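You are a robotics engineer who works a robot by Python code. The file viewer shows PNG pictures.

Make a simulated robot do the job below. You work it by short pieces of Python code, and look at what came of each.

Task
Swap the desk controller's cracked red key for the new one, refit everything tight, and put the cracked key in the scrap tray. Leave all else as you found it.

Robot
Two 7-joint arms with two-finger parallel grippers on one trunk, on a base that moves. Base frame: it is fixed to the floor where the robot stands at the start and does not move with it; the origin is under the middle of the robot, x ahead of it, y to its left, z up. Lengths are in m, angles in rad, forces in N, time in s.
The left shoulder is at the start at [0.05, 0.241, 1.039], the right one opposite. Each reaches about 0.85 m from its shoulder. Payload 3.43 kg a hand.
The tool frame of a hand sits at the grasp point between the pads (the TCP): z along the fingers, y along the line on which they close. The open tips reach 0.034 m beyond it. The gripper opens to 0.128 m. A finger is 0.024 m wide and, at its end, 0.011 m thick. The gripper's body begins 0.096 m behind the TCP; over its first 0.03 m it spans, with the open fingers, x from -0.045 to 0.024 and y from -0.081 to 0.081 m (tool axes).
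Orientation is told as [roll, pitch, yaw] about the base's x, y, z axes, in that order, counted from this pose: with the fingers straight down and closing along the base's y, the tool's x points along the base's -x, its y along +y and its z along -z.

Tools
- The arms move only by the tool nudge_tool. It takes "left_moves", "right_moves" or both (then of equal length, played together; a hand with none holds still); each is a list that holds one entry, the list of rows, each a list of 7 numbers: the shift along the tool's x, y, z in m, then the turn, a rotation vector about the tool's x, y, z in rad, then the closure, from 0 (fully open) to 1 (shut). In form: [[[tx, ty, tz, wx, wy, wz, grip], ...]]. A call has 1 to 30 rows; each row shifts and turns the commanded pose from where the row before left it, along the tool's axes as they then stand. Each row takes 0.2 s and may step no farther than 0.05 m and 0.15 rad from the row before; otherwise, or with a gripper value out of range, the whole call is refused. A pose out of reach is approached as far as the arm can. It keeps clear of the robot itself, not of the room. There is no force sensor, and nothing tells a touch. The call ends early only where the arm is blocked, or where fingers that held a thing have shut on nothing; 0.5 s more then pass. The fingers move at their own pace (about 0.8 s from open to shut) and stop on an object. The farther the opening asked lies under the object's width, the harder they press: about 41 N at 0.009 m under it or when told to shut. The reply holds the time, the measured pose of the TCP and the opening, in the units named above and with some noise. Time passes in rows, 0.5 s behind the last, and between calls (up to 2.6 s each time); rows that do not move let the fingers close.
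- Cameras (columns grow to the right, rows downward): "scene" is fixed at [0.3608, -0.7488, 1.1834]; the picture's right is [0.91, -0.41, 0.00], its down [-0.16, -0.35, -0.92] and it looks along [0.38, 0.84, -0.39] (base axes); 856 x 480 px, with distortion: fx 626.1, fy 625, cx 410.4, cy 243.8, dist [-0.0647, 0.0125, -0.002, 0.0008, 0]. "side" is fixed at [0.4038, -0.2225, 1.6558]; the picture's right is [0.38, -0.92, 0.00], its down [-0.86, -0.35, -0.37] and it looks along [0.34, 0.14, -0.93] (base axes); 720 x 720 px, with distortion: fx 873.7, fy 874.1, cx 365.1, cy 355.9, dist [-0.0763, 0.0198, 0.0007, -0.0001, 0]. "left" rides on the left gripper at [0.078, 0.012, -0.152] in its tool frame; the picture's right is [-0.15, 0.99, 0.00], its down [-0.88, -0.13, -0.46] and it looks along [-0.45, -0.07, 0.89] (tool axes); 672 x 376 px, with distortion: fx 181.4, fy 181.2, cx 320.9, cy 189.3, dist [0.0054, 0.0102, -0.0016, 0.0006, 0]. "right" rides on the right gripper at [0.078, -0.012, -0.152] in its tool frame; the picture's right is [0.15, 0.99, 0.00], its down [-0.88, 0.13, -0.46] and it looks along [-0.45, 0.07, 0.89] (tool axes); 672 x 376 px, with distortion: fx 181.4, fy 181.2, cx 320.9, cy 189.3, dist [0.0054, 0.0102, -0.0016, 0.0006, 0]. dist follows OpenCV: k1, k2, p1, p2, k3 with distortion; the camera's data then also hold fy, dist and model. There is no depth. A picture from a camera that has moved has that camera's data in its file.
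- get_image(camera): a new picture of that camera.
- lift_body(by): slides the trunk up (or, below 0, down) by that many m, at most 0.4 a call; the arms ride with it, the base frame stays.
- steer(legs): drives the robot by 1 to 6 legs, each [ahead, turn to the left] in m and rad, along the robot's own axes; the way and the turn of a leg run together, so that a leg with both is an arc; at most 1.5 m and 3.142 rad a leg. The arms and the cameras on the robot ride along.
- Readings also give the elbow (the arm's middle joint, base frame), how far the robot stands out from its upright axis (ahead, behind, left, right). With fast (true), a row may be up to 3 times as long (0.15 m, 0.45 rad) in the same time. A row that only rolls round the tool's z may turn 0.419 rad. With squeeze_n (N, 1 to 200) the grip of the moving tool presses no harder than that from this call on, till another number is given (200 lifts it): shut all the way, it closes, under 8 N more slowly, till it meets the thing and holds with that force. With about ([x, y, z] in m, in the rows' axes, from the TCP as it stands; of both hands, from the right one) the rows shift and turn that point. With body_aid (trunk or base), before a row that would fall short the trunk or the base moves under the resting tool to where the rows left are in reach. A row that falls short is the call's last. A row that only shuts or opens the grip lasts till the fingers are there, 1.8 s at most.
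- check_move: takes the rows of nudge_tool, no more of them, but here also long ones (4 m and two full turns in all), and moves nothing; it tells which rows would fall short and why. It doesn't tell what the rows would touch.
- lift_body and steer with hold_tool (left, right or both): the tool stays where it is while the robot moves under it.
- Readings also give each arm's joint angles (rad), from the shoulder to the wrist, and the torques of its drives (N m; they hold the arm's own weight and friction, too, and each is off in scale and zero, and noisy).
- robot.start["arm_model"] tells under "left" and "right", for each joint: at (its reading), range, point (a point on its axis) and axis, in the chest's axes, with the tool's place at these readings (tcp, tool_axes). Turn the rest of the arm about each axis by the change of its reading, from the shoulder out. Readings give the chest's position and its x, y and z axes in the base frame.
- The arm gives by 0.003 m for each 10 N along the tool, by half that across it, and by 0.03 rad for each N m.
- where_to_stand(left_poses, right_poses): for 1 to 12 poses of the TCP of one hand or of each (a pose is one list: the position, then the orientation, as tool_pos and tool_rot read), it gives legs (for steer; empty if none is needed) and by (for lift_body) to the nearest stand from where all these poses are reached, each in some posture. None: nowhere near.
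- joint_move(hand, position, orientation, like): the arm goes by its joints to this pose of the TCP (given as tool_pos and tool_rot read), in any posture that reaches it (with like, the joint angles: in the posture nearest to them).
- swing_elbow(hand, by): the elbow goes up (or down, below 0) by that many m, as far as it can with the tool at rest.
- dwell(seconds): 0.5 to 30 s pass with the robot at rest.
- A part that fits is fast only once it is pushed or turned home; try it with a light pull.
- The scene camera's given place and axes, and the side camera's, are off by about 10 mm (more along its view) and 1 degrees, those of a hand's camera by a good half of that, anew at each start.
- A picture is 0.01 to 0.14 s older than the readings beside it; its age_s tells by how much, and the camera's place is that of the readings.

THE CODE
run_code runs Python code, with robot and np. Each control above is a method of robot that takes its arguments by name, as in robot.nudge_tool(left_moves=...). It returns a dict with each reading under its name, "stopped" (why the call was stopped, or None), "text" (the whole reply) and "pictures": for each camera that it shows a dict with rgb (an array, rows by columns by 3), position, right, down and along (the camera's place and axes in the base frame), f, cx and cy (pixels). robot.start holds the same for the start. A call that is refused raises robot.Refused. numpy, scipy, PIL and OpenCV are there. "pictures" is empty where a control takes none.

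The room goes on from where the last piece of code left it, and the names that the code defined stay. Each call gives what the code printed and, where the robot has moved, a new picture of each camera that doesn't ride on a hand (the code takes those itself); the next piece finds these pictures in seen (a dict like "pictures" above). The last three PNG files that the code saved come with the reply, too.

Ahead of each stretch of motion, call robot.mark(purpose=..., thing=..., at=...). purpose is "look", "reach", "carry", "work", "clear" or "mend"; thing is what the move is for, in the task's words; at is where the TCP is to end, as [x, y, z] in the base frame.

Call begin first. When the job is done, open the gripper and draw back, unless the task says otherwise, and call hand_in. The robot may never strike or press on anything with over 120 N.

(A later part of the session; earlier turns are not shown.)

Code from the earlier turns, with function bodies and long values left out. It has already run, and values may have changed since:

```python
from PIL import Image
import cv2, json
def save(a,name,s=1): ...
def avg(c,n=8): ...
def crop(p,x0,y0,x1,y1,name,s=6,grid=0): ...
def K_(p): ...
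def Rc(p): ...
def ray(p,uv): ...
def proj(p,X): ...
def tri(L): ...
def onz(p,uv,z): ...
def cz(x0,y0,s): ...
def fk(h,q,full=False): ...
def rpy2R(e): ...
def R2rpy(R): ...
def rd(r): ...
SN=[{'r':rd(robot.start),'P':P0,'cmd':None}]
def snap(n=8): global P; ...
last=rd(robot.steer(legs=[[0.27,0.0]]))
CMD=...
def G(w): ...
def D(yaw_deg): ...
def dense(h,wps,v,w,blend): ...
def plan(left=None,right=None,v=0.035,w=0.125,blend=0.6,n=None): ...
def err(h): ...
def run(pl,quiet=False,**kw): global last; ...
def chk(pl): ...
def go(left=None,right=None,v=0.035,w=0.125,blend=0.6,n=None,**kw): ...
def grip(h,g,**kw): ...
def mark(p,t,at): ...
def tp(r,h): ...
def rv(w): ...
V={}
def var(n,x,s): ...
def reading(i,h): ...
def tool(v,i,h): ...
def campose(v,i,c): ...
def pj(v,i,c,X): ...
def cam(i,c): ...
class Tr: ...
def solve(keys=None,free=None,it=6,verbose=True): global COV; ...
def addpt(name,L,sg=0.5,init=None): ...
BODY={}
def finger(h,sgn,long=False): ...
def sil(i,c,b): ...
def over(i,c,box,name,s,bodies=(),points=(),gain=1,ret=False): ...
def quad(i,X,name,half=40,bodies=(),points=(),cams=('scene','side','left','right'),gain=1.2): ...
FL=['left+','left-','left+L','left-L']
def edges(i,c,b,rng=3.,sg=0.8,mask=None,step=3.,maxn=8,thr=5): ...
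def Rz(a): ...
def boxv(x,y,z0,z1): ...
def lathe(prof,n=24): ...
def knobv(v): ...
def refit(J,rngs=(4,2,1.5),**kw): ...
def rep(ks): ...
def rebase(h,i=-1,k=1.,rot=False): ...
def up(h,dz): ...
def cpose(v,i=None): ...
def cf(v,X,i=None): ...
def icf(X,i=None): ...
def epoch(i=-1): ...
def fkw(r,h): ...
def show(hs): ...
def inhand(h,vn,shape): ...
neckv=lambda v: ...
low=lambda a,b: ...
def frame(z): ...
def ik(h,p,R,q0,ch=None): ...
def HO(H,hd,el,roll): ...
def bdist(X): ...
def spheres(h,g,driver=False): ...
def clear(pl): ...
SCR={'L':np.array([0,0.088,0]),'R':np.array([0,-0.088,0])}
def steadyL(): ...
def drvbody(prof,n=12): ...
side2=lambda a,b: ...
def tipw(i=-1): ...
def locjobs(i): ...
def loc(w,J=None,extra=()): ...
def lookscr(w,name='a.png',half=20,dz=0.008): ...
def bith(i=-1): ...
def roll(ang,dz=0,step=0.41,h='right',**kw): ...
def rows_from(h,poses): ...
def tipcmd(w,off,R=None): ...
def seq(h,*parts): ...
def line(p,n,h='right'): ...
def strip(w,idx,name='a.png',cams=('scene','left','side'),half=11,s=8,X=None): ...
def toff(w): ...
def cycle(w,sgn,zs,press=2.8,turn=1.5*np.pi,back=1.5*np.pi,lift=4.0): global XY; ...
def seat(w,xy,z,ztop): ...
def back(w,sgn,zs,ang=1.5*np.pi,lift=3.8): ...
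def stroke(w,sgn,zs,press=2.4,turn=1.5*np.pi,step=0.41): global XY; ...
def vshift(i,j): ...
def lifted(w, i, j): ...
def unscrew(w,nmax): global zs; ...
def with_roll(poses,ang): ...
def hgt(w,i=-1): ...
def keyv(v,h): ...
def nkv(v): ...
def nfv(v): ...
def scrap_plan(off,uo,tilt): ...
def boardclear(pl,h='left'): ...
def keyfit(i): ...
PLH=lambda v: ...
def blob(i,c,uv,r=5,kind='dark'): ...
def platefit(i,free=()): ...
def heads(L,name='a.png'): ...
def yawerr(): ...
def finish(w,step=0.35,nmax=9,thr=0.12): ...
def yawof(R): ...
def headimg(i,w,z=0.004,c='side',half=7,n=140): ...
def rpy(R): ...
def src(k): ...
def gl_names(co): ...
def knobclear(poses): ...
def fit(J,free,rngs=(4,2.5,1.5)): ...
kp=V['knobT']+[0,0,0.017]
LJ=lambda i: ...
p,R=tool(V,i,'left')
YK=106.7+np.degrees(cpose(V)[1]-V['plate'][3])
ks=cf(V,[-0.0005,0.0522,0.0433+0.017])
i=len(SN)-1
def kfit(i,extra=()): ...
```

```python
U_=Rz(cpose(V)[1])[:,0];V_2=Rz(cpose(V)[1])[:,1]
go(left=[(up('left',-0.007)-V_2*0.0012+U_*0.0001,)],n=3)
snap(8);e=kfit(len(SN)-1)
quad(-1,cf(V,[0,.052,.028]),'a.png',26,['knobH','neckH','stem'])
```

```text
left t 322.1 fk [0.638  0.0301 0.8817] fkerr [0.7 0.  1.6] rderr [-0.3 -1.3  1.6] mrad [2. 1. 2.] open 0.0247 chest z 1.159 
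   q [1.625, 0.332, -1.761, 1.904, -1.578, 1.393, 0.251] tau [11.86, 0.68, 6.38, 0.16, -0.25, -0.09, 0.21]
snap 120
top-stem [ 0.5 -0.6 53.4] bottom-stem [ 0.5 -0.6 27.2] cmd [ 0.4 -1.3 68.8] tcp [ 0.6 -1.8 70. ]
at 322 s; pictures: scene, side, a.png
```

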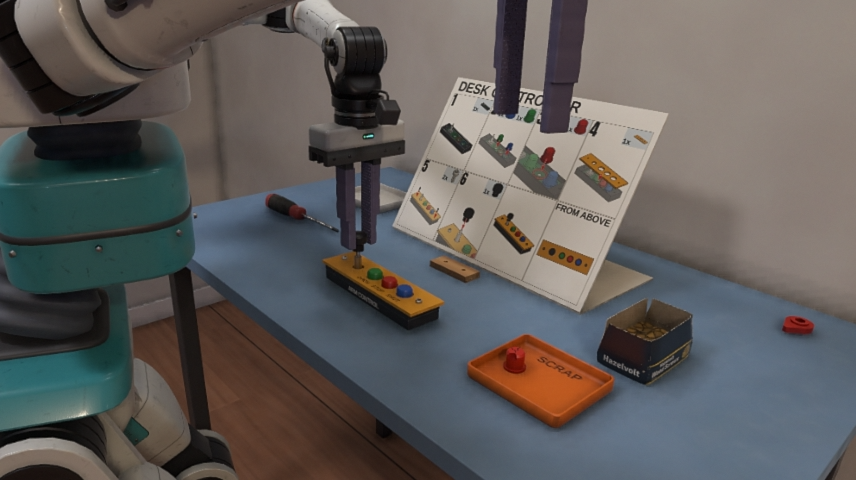

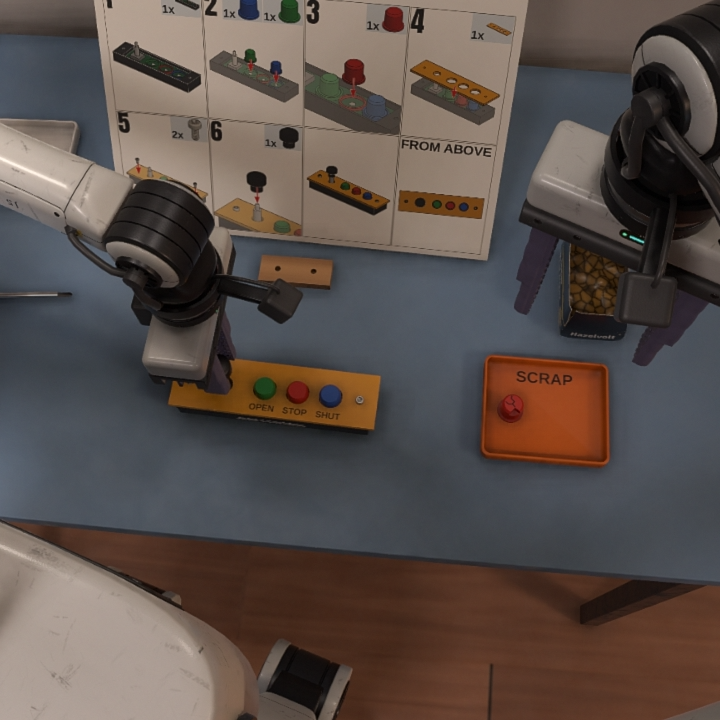

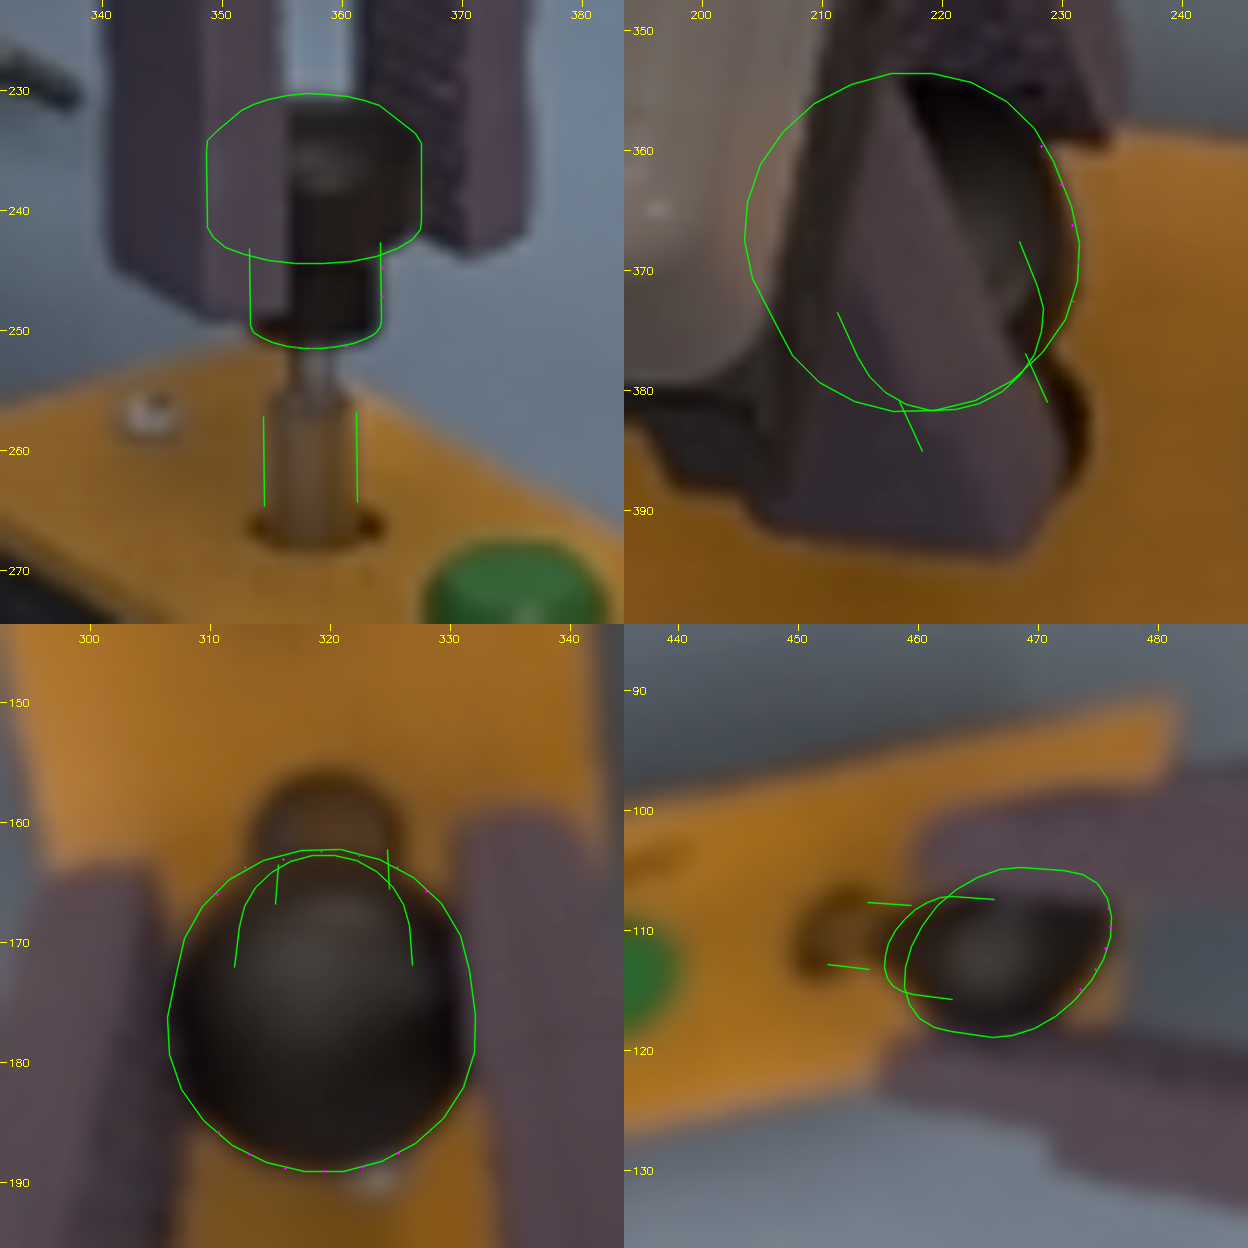

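```python
mark('work','knob of the desk controller',ks)
p0,R,g=CMD['left'];sh=-U_*0.00035+V_2*0.0004
run({'left':[(p0+sh+[0,0,-dz],R,g) for dz in(0.001,0.003,0.006,0.009,0.0105)]})
snap(8);e=kfit(len(SN)-1)
quad(-1,cf(V,[0,.052,.024]),'a.png',26,['knobH','neckH','stem'])
```

```text
left t 323.5 fk [0.6358 0.0301 0.8724] fkerr [-1.2 -0.4  2.9] rderr [ 0.6 -0.4  2.7] mrad [-1.  0.  1.] open 0.0247 chest z 1.1591 
   q [1.609, 0.332, -1.775, 1.909, -1.6, 1.377, 0.258] tau [9.77, 1.19, 5.05, 0.3, 0.06, 0.13, 0.21]
snap 121
top-stem [-0.2  0.2 44.4] bottom-stem [-0.2  0.1 18.2] cmd [ 0.1 -0.9 58.3] tcp [-0.2 -1.  61. ]
at 324 s; pictures: scene, side, a.png
```

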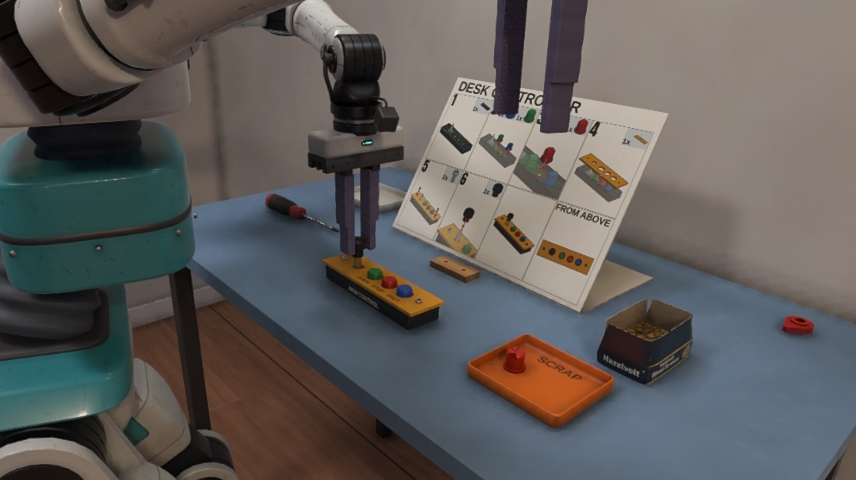

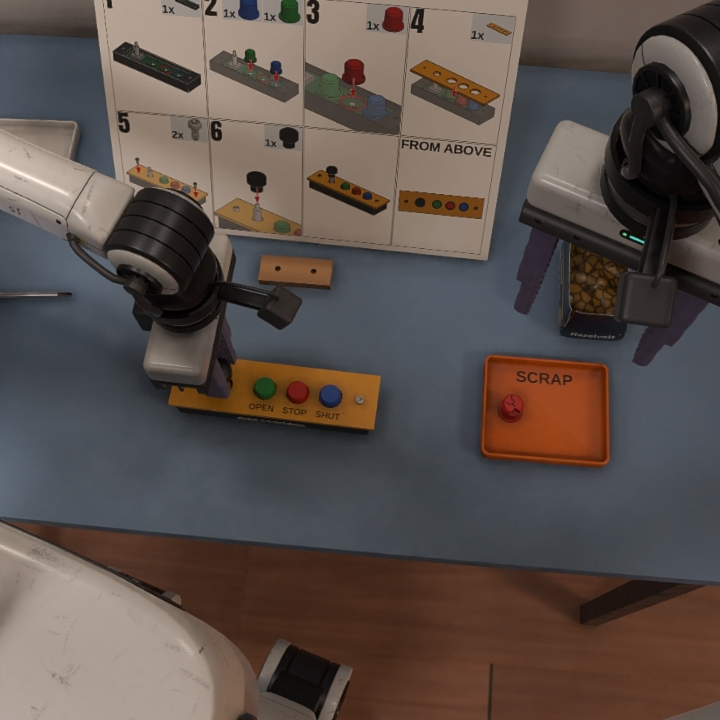

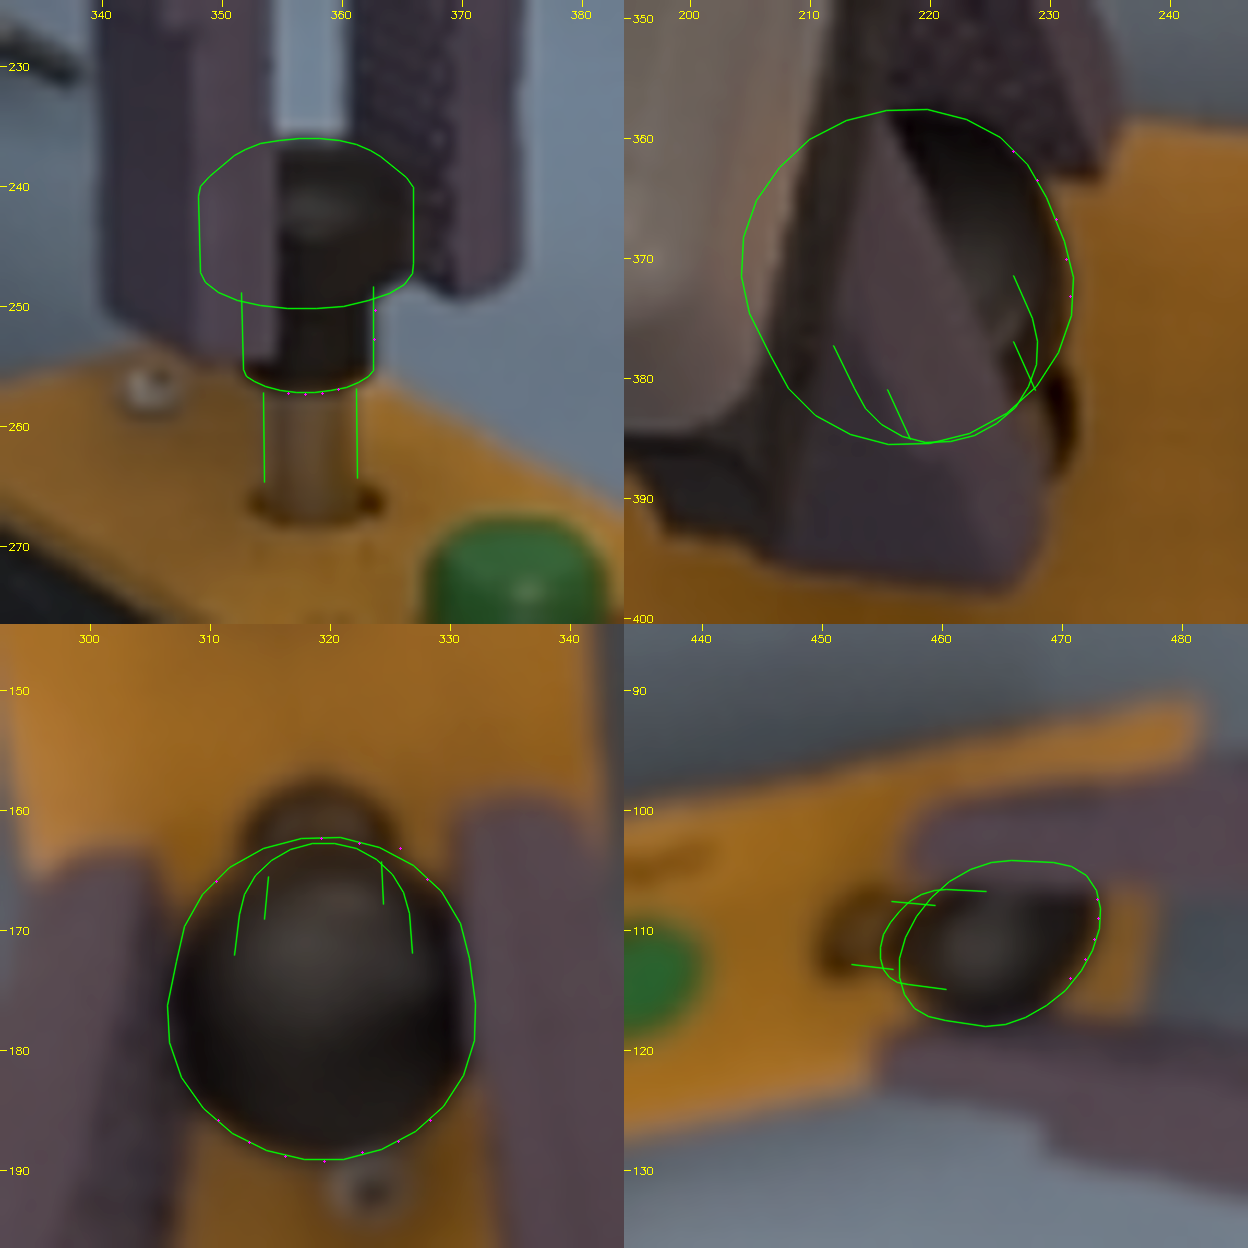

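```python
p0,R,g=CMD['left']
run({'left':[(p0+[0,0,-dz],R,g) for dz in(0.002,0.0045,0.0065,0.0075)]})
snap(8);e=kfit(len(SN)-1)
quad(-1,cf(V,[0,.052,.024]),'a.png',26,['knobH','neckH','stem'])
```

```text
left t 324.6 fk [0.6374 0.0304 0.8711] fkerr [ 0.5 -0.   9. ] rderr [-0.  -0.5  7.8] mrad [1. 3. 2.] open 0.0247 chest z 1.1615 
   q [1.609, 0.328, -1.787, 1.897, -1.599, 1.367, 0.251] tau [5.69, -0.35, 1.08, -0.76, -0.56, -0.62, 0.2]
snap 122
top-stem [ 0.2 -0.2 43.1] bottom-stem [ 0.1 -0.2 16.9] cmd [ 0.1 -0.9 50.8] tcp [ 0.2 -1.4 59.8]
at 325 s; pictures: scene, side, a.png
```

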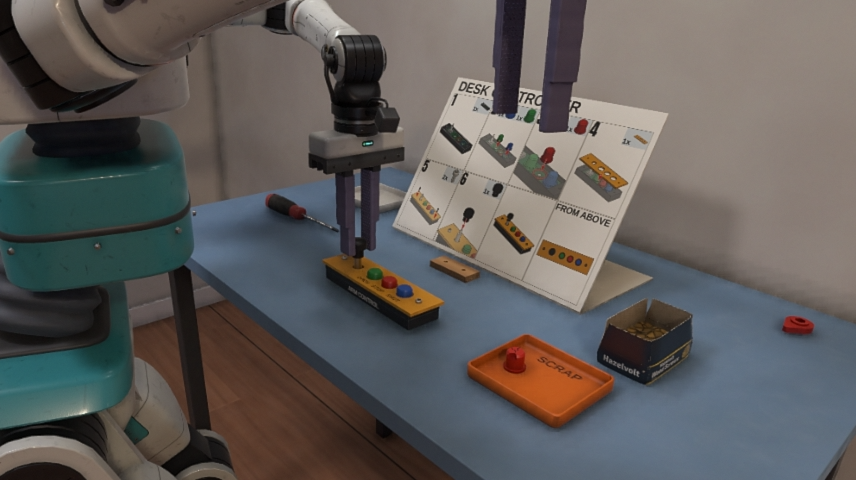

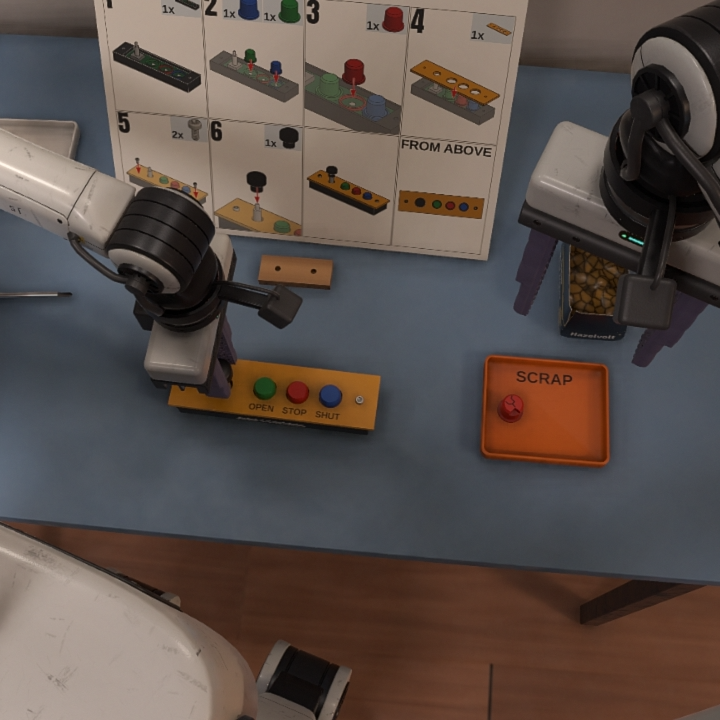

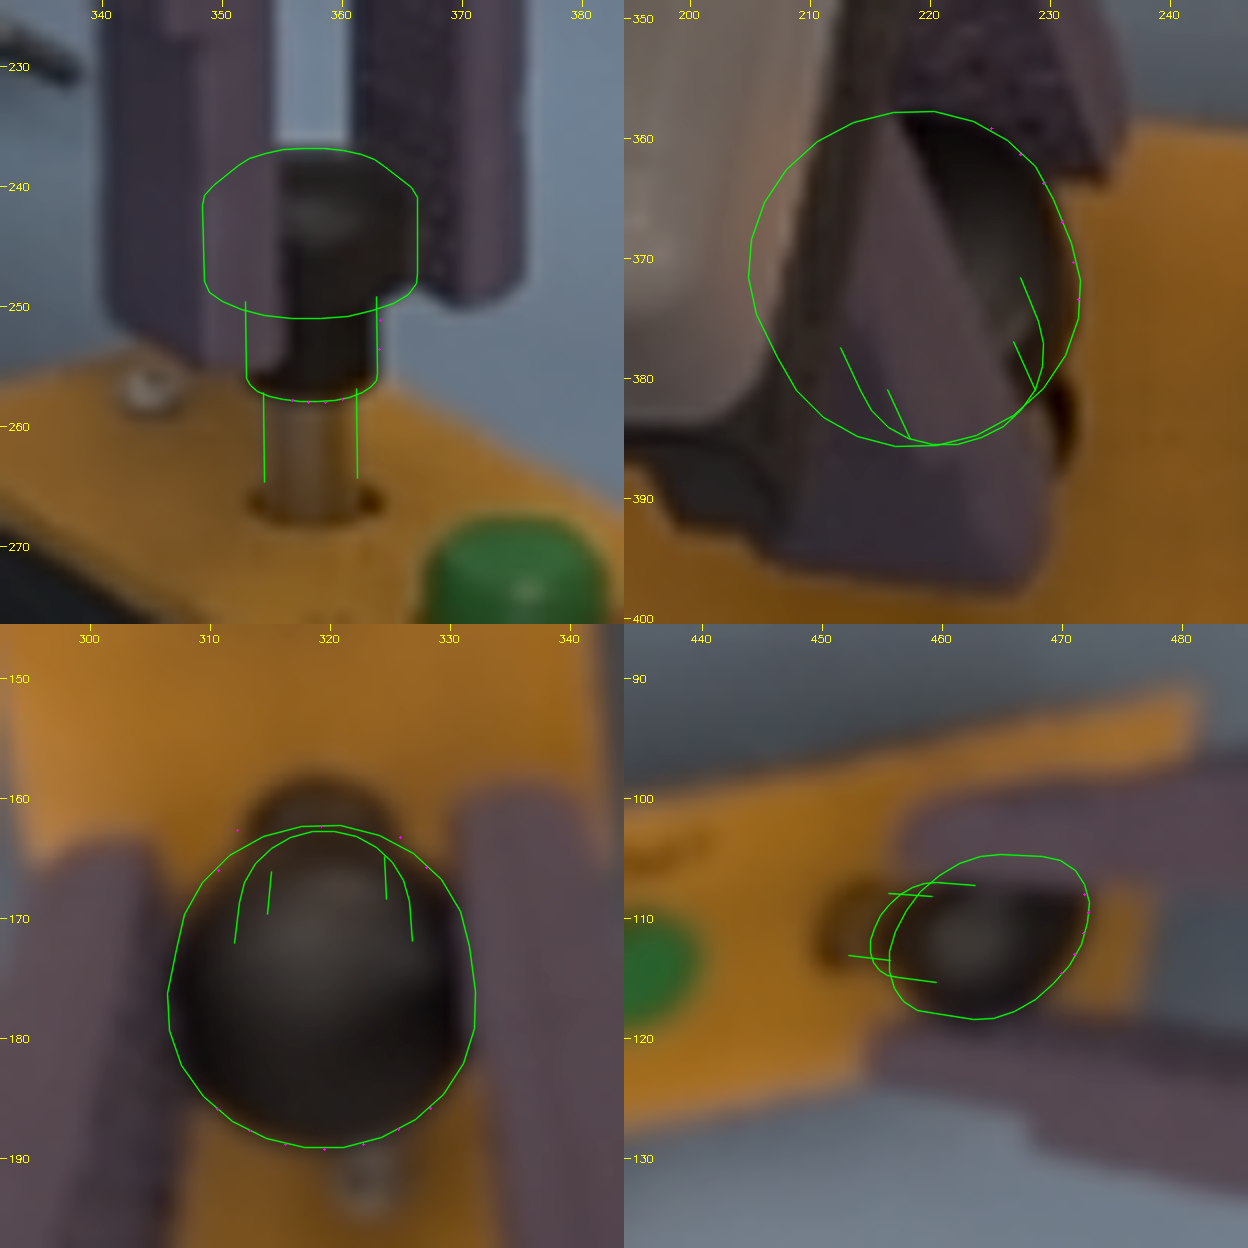

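```python
p0,R,g=CMD['left']
run({'left':[(p0+[0,0,dz],R,g) for dz in(0.004,0.008,0.010,0.0115)]})
snap(8);i=len(SN)-1
Image.fromarray(np.hstack([over(k,'scene',[315,228,380,290],None,8,['plate'],gain=1.3,ret=True) for k in(121,122,i)])).save('a.png')
def shift(i0,i1,box,c='scene'):
    x0,y0,x1,y1=box;a=cv2.cvtColor(SN[i0]['P'][c]['rgb'],cv2.COLOR_RGB2GRAY).astype(np.float32);b=cv2.cvtColor(SN[i1]['P'][c]['rgb'],cv2.COLOR_RGB2GRAY).astype(np.float32)
    M=np.array([[1,0,x0],[0,1,y0]],np.float32);cc,M=cv2.findTransformECC(a[y0:y1,x0:x1],b,M,cv2.MOTION_TRANSLATION,(3,100,1e-5),None,1);return (M[:,2]-[x0,y0]).round(2),round(cc,3)
print('plate left corner',shift(122,i,[317,254,338,275]),'hole',shift(122,i,[349,260,367,272]),'knob foot',shift(122,i,[353,248,367,261]),'right end',shift(122,i,[395,292,448,325]))
```

```text
left t 325.7 fk [0.6357 0.0308 0.8731] fkerr [-1.2  0.4 -0.5] rderr [-0.5  0.4  0.1] mrad [6. 4. 2.] open 0.0247 chest z 1.1603 
   q [1.616, 0.328, -1.784, 1.906, -1.592, 1.375, 0.258] tau [13.45, 0.57, 7.38, -0.2, -0.19, 0.01, 0.16]
snap 123
plate left corner (array([-1.25, -1.99]), 0.994) hole (array([-1.03, -1.72]), 0.957) knob foot (array([-1.15, -1.61]), 0.993) right end (array([-1.2 , -0.39]), 0.995)
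at 326 s; pictures: scene, side, a.png
```

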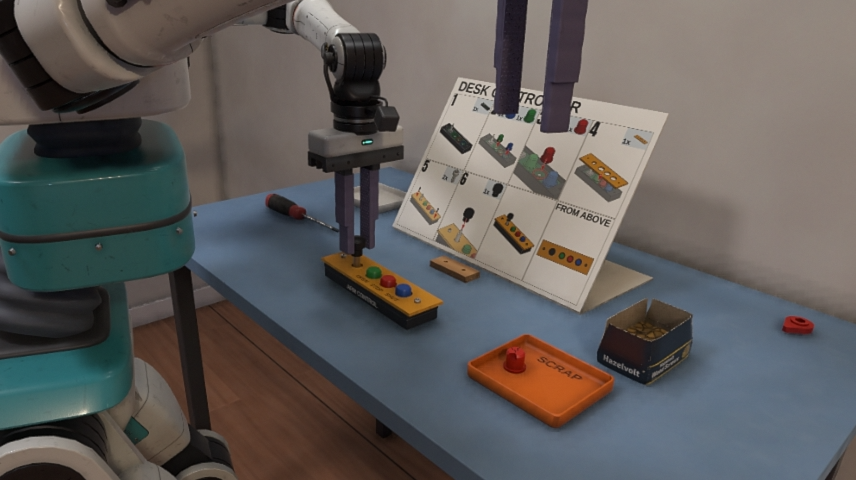

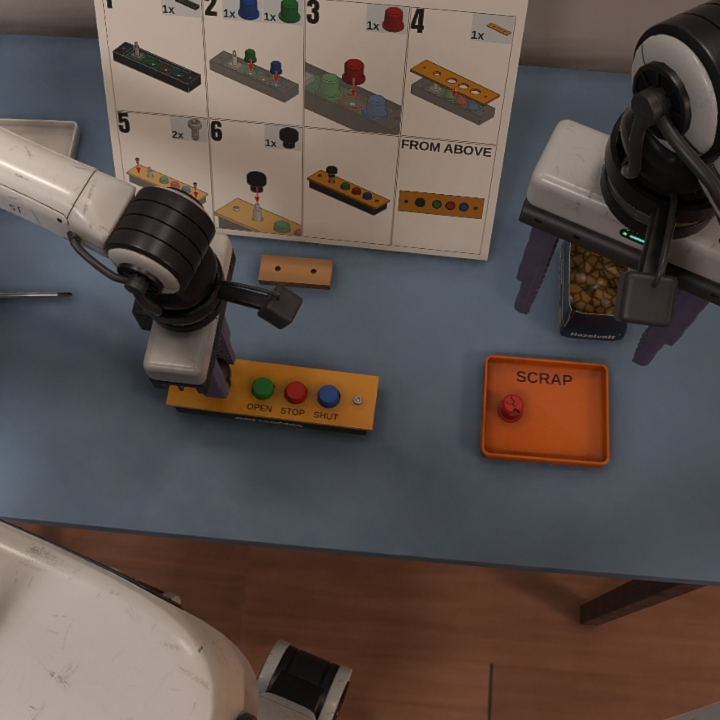

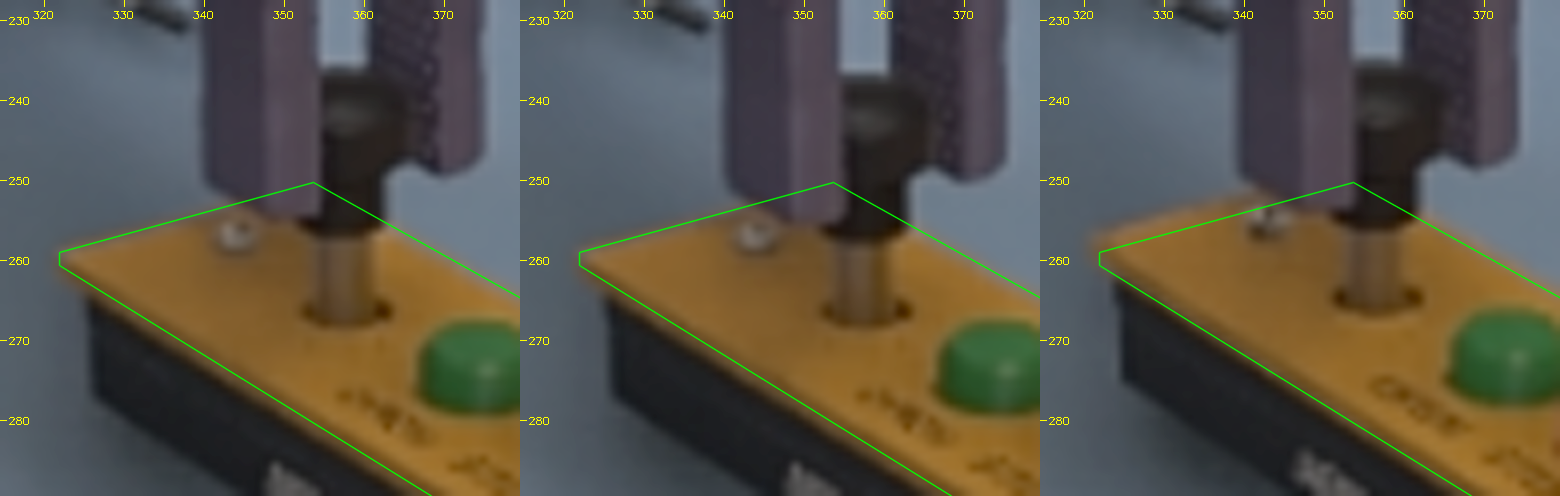

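```python
p0,R,g=CMD['left']
run({'left':[(p0+[0,0,-dz],R,g) for dz in(0.002,0.004,0.0055)]})
PARK_L=np.array([0.63,0.25,1.06])
mark('clear','knob of the desk controller',PARK_L)
grip('left',G(0.05))
assert last['left_opening']>0.044
pl=plan(left=[(up('left',0.055),None,G(0.055),0.025),(PARK_L,D(90),G(0.08))]);print(chk(pl),boardclear(pl).min())
run(pl)
snap(12);i=len(SN)-1
epoch()
var('knobF',list(cf(V,[-0.0008,0.0523,0.0433])),.003)
BODY['knobF']=(lambda v,i:v['knobF']+knobv(v),None);BODY['neckF']=(lambda v,i:v['knobF']+neckv(v),low)
fit([(i,c,b_,None) for c in('scene','side') for b_ in('plate','knobF')]+[(i,'scene','neckF',None)],[f'c{i}','knobF'],(3,1.5))
print(V['plate'],V[f'c{i}'],icf(V['knobF'])*1e3,icf(V['knob'],2)*1e3)
Image.fromarray(np.vstack([over(k,'scene',[305,225,465,335],None,7,gain=1.3,ret=True) for k in(2,i)])).save('a.png')
Image.fromarray(np.vstack([over(k,'side',[150,335,400,445],None,5,gain=1.3,ret=True) for k in(0,i)])).save('b.png')
Image.fromarray(np.vstack([SN[k]['P']['scene']['rgb'] for k in(0,i)]).astype(np.uint8)).save('c.png')
```

```text
left t 326.5 fk [0.6358 0.0311 0.8708] fkerr [-1.1  0.6  2.7] rderr [-1.3  1.3  3.9] mrad [-0.  4.  2.] open 0.0247 chest z 1.1605 
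   q [1.609, 0.332, -1.785, 1.906, -1.599, 1.368, 0.255] tau [11.03, -0.21, 6.93, -0.87, -0.64, -0.88, 0.11]
left t 327.3 fk [0.6361 0.0294 0.8701] fkerr [-0.8 -1.   2. ] rderr [-0.3  1.1  3.7] mrad [-4. -2.  2.] open 0.0495 chest z 1.1604 
   q [1.609, 0.33, -1.787, 1.909, -1.607, 1.363, 0.262] tau [11.39, 1.29, 6.24, -0.02, -0.33, -0.15, 0.21]
every row is in reach 159.0
left t 330.0 fk [0.6292 0.2513 1.0643] fkerr [-0.8  1.3  4.3] rderr [-1.1  1.7  3.5] mrad [-3. -5. -2.] open 0.0788 chest z 1.159 
   q [1.939, 1.047, -1.501, 2.091, -1.213, 1.805, -0.482] tau [8.94, -1.37, 5.37, -1.98, -0.3, -0.08, 0.15]
snap 124
[ 0.6504 -0.021   0.8112  0.2897] [ 0.6494 -0.0173  0.2522] [-0.8815 52.2329 43.3698] [-0.01   51.9773 43.3158]
at 330 s; pictures: scene, side, a.png, b.png, c.png
```

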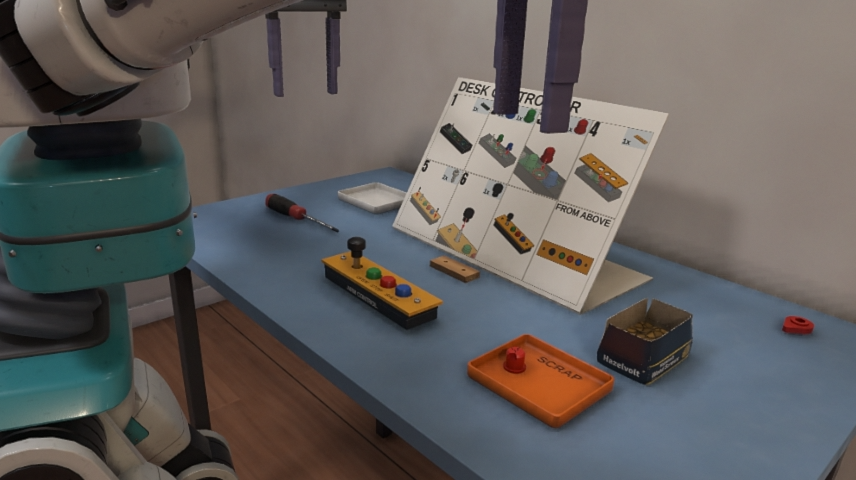

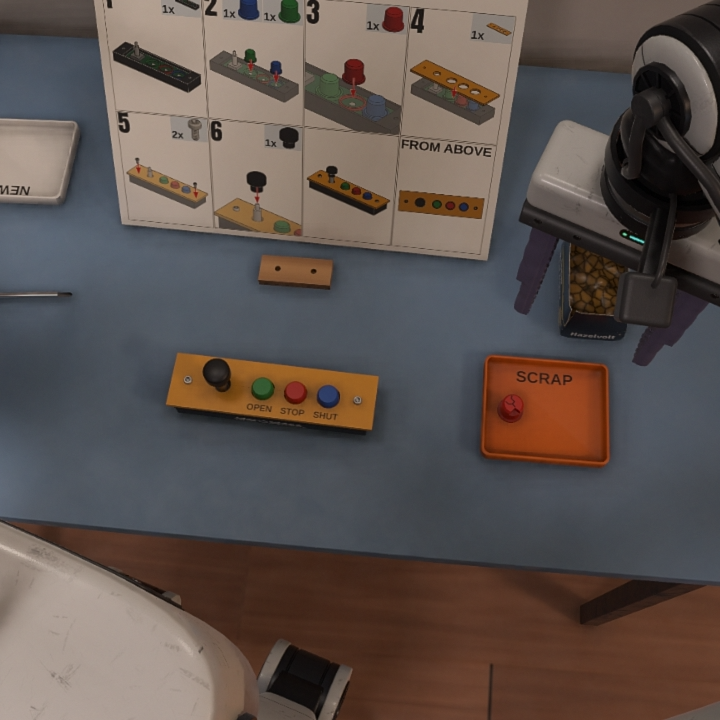

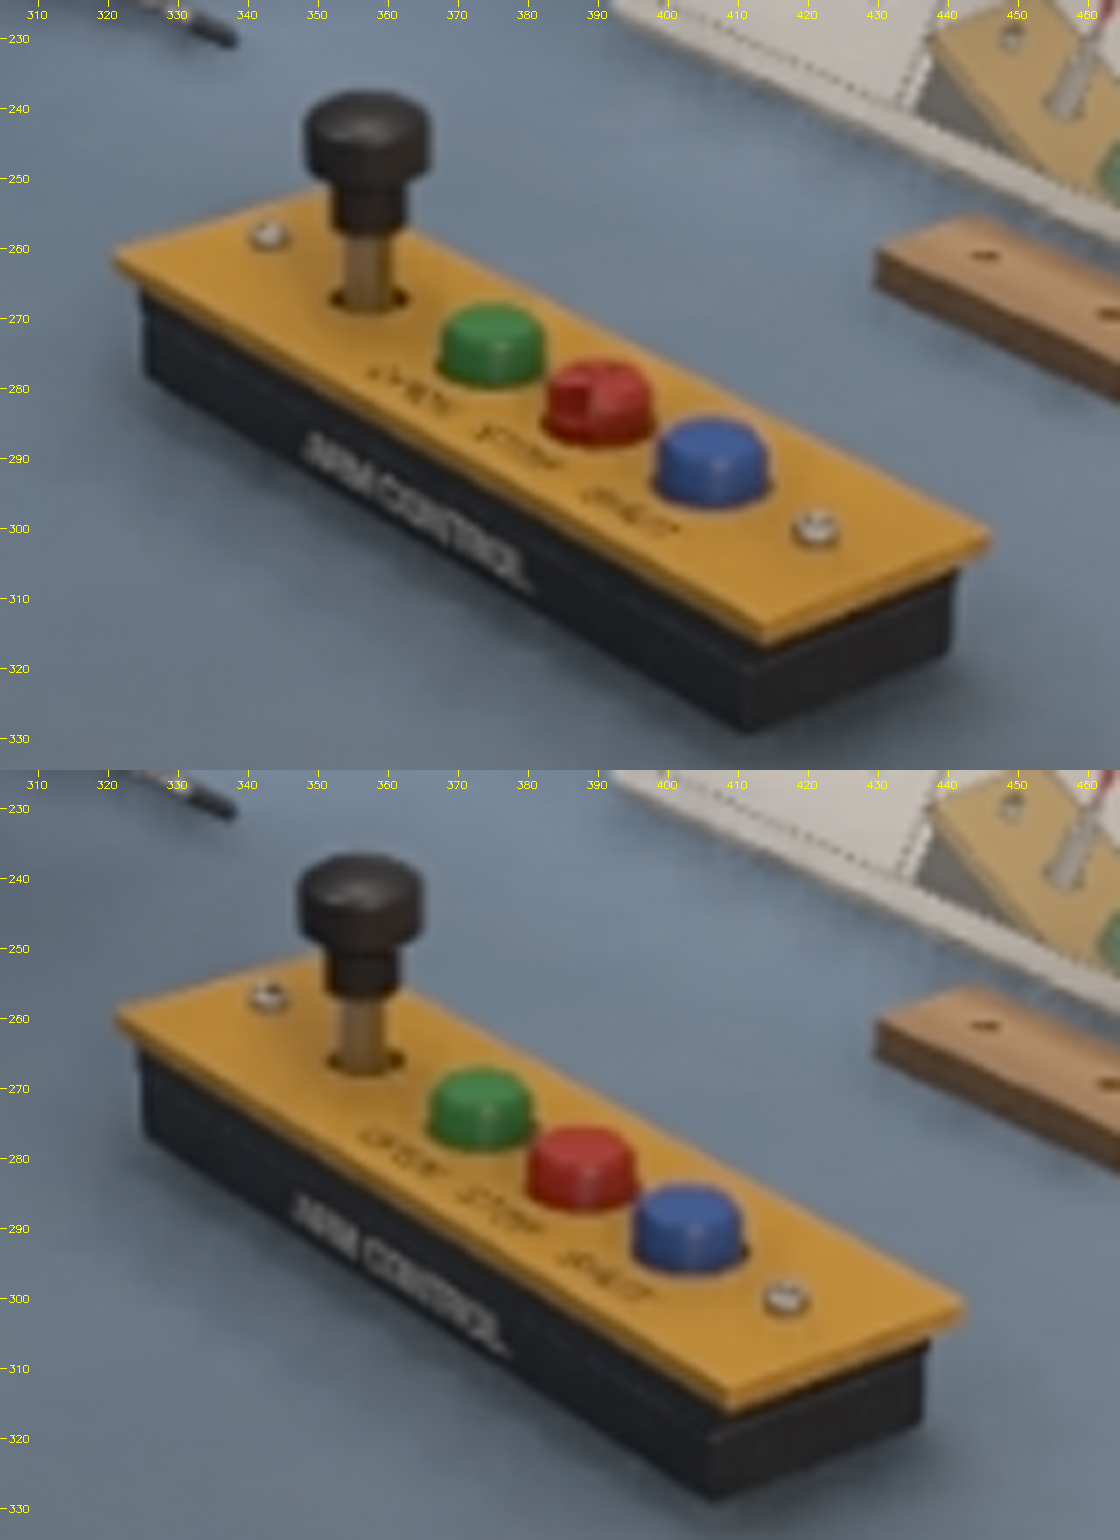

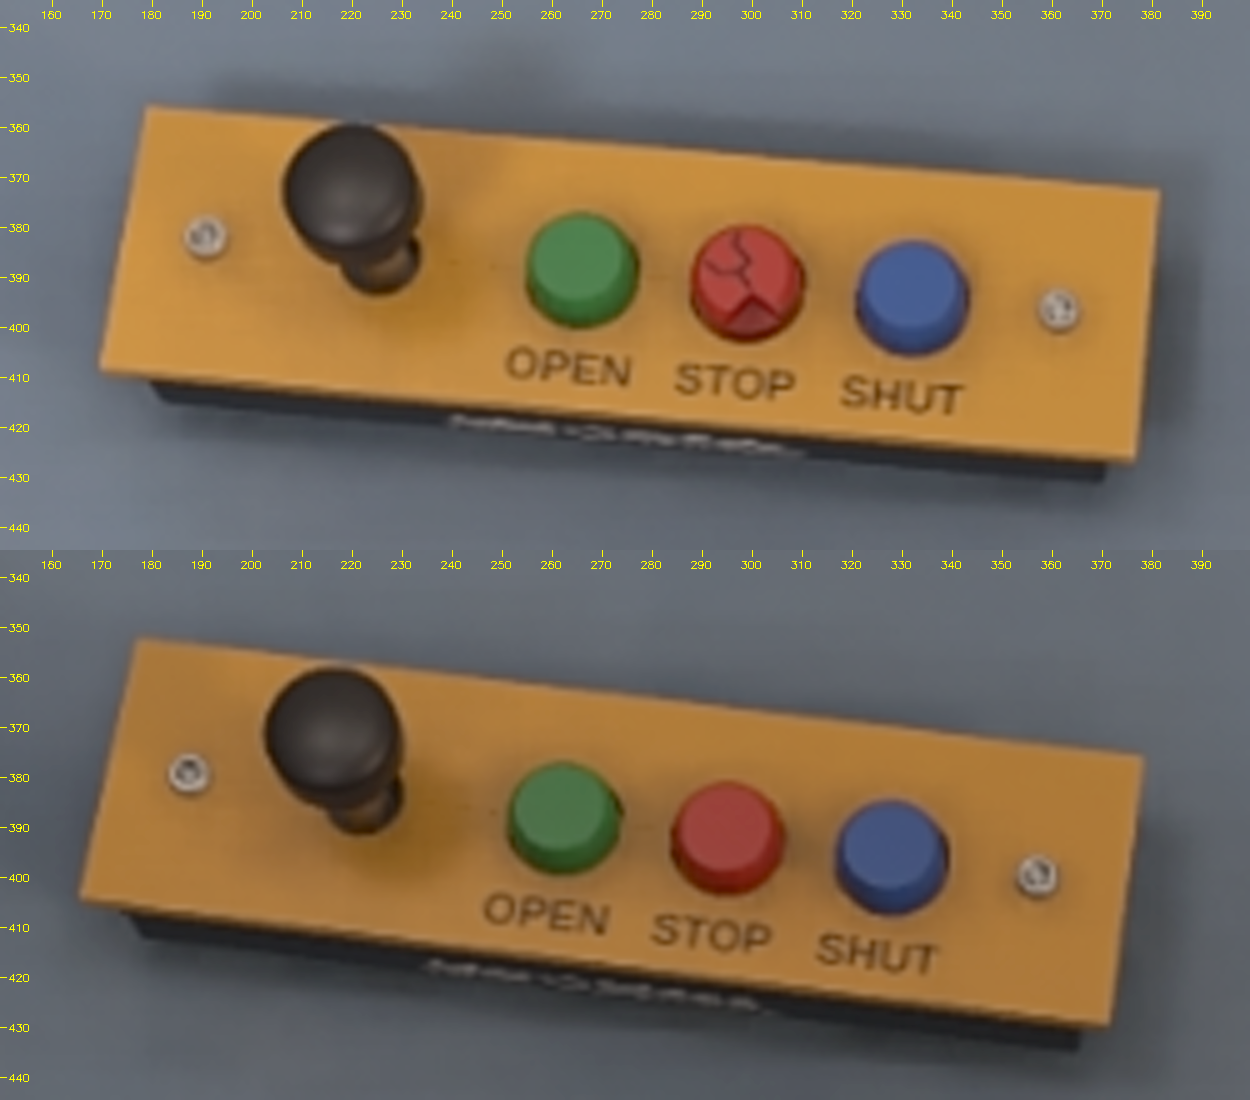

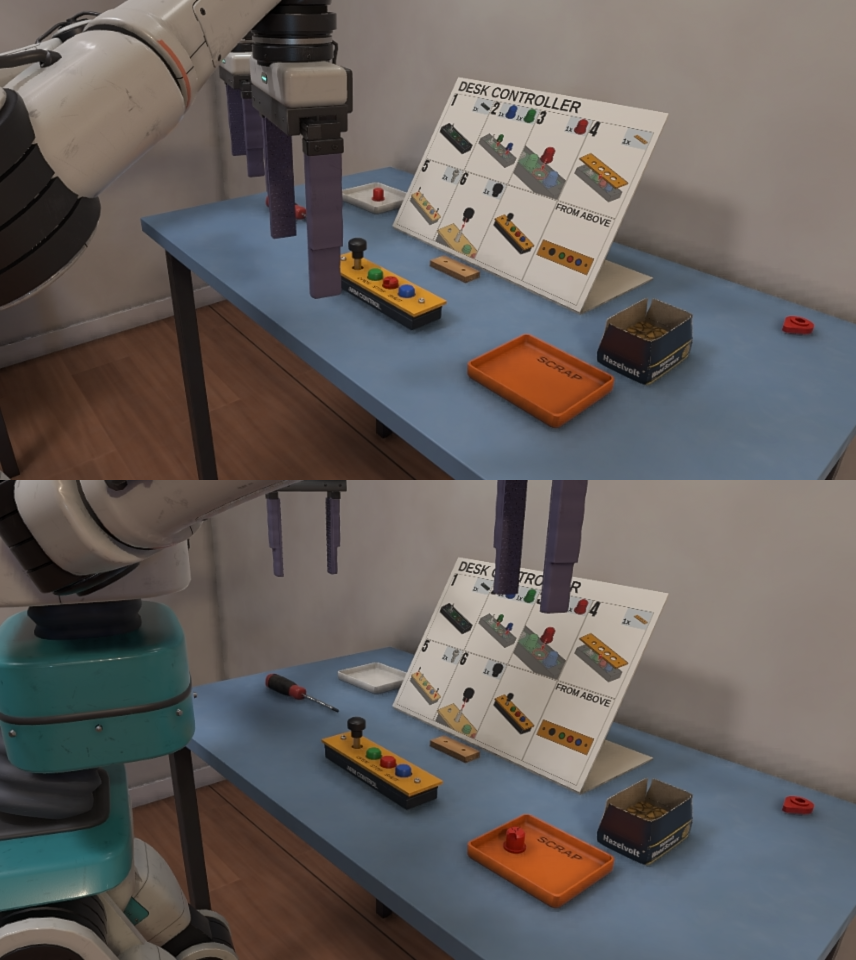

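```python
def moved(Xc,i0s,i1,half):
    out=[]
    for i0 in i0s:
        A_=[];b_=[]
        X0=cf(V,Xc,i0);X1=cf(V,Xc,i1)
        try:
            for c in('scene','side'):
                u0=pj(V,i0,c,X0)[0];u1=pj(V,i1,c,X1)[0];x0,y0=np.round(u0).astype(int)-half
                a=SN[i0]['P'][c]['rgb'].astype(np.float32);b=SN[i1]['P'][c]['rgb'].astype(np.float32)
                f_=lambda im:np.ascontiguousarray(im[...,1]-im[...,2])
                M=np.array([[1,0,x0+u1[0]-u0[0]],[0,1,y0+u1[1]-u0[1]]],np.float32);M0=M.copy()
                cc,M=cv2.findTransformECC(f_(a)[y0:y0+2*half+1,x0:x0+2*half+1].copy(),f_(b),M,cv2.MOTION_TRANSLATION,(3,100,1e-5),None,1)
                Jm=np.array([(pj(V,i1,c,X1+1e-3*d)[0]-u1) for d in Rz(cpose(V)[1]).T]).T;A_.append(Jm);b_.append(M[:,2]-M0[:,2])
            out.append(np.linalg.lstsq(np.vstack(A_),np.hstack(b_),rcond=None)[0].round(2))
        except Exception as ex: out.append(None)
    return out
for w in 'LR': print(w,moved(SCR[w]+[0,0,.002],[9,10,11],124,5),moved(SCR[w]+[0,0,.002],[10,11],117,5))
print(last['left_opening'],last['right_opening'],last['left_tool_pos'],last['right_tool_pos'])
Image.fromarray(np.hstack([SN[k]['P']['side']['rgb'] for k in(0,124)]).astype(np.uint8)).save('c.png')
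```

```text
L [array([-0.54, -0.08, -0.25]), array([-0.55, -0.09, -0.14]), array([-0.58, -0.08, -0.16])] [array([-0.87, -0.09, -0.27]), array([-0.88, -0.08, -0.29])]
R [array([-0.73, -0.16,  0.14]), array([-0.72, -0.16,  0.13]), array([-0.71, -0.15,  0.08])] [array([-0.59, -0.25, -0.07]), array([-0.55, -0.23, -0.12])]
0.0788 0.0797 [0.6289, 0.2517, 1.0635] [0.6998, -0.2706, 1.1108]
at 330 s; pictures: c.png
```

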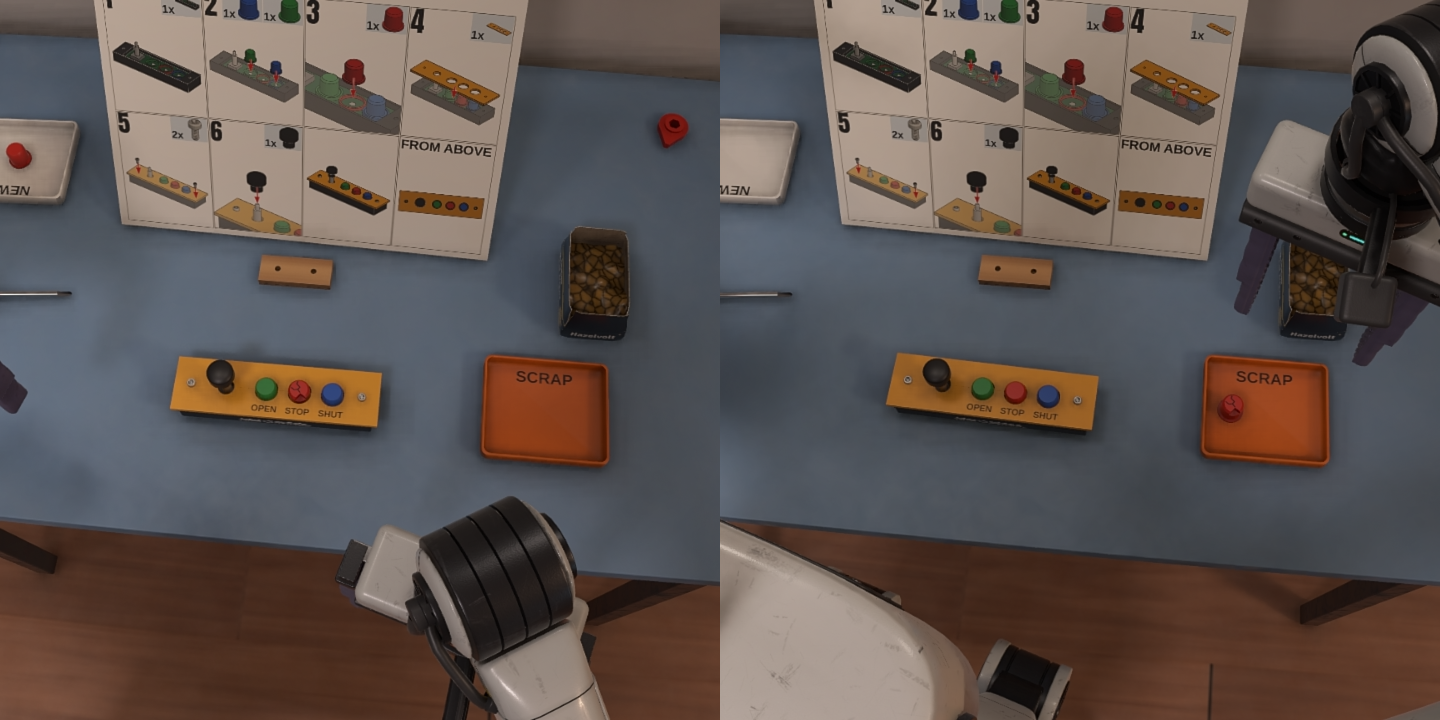

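Request:
hand_in()

```text
Handed in.
```

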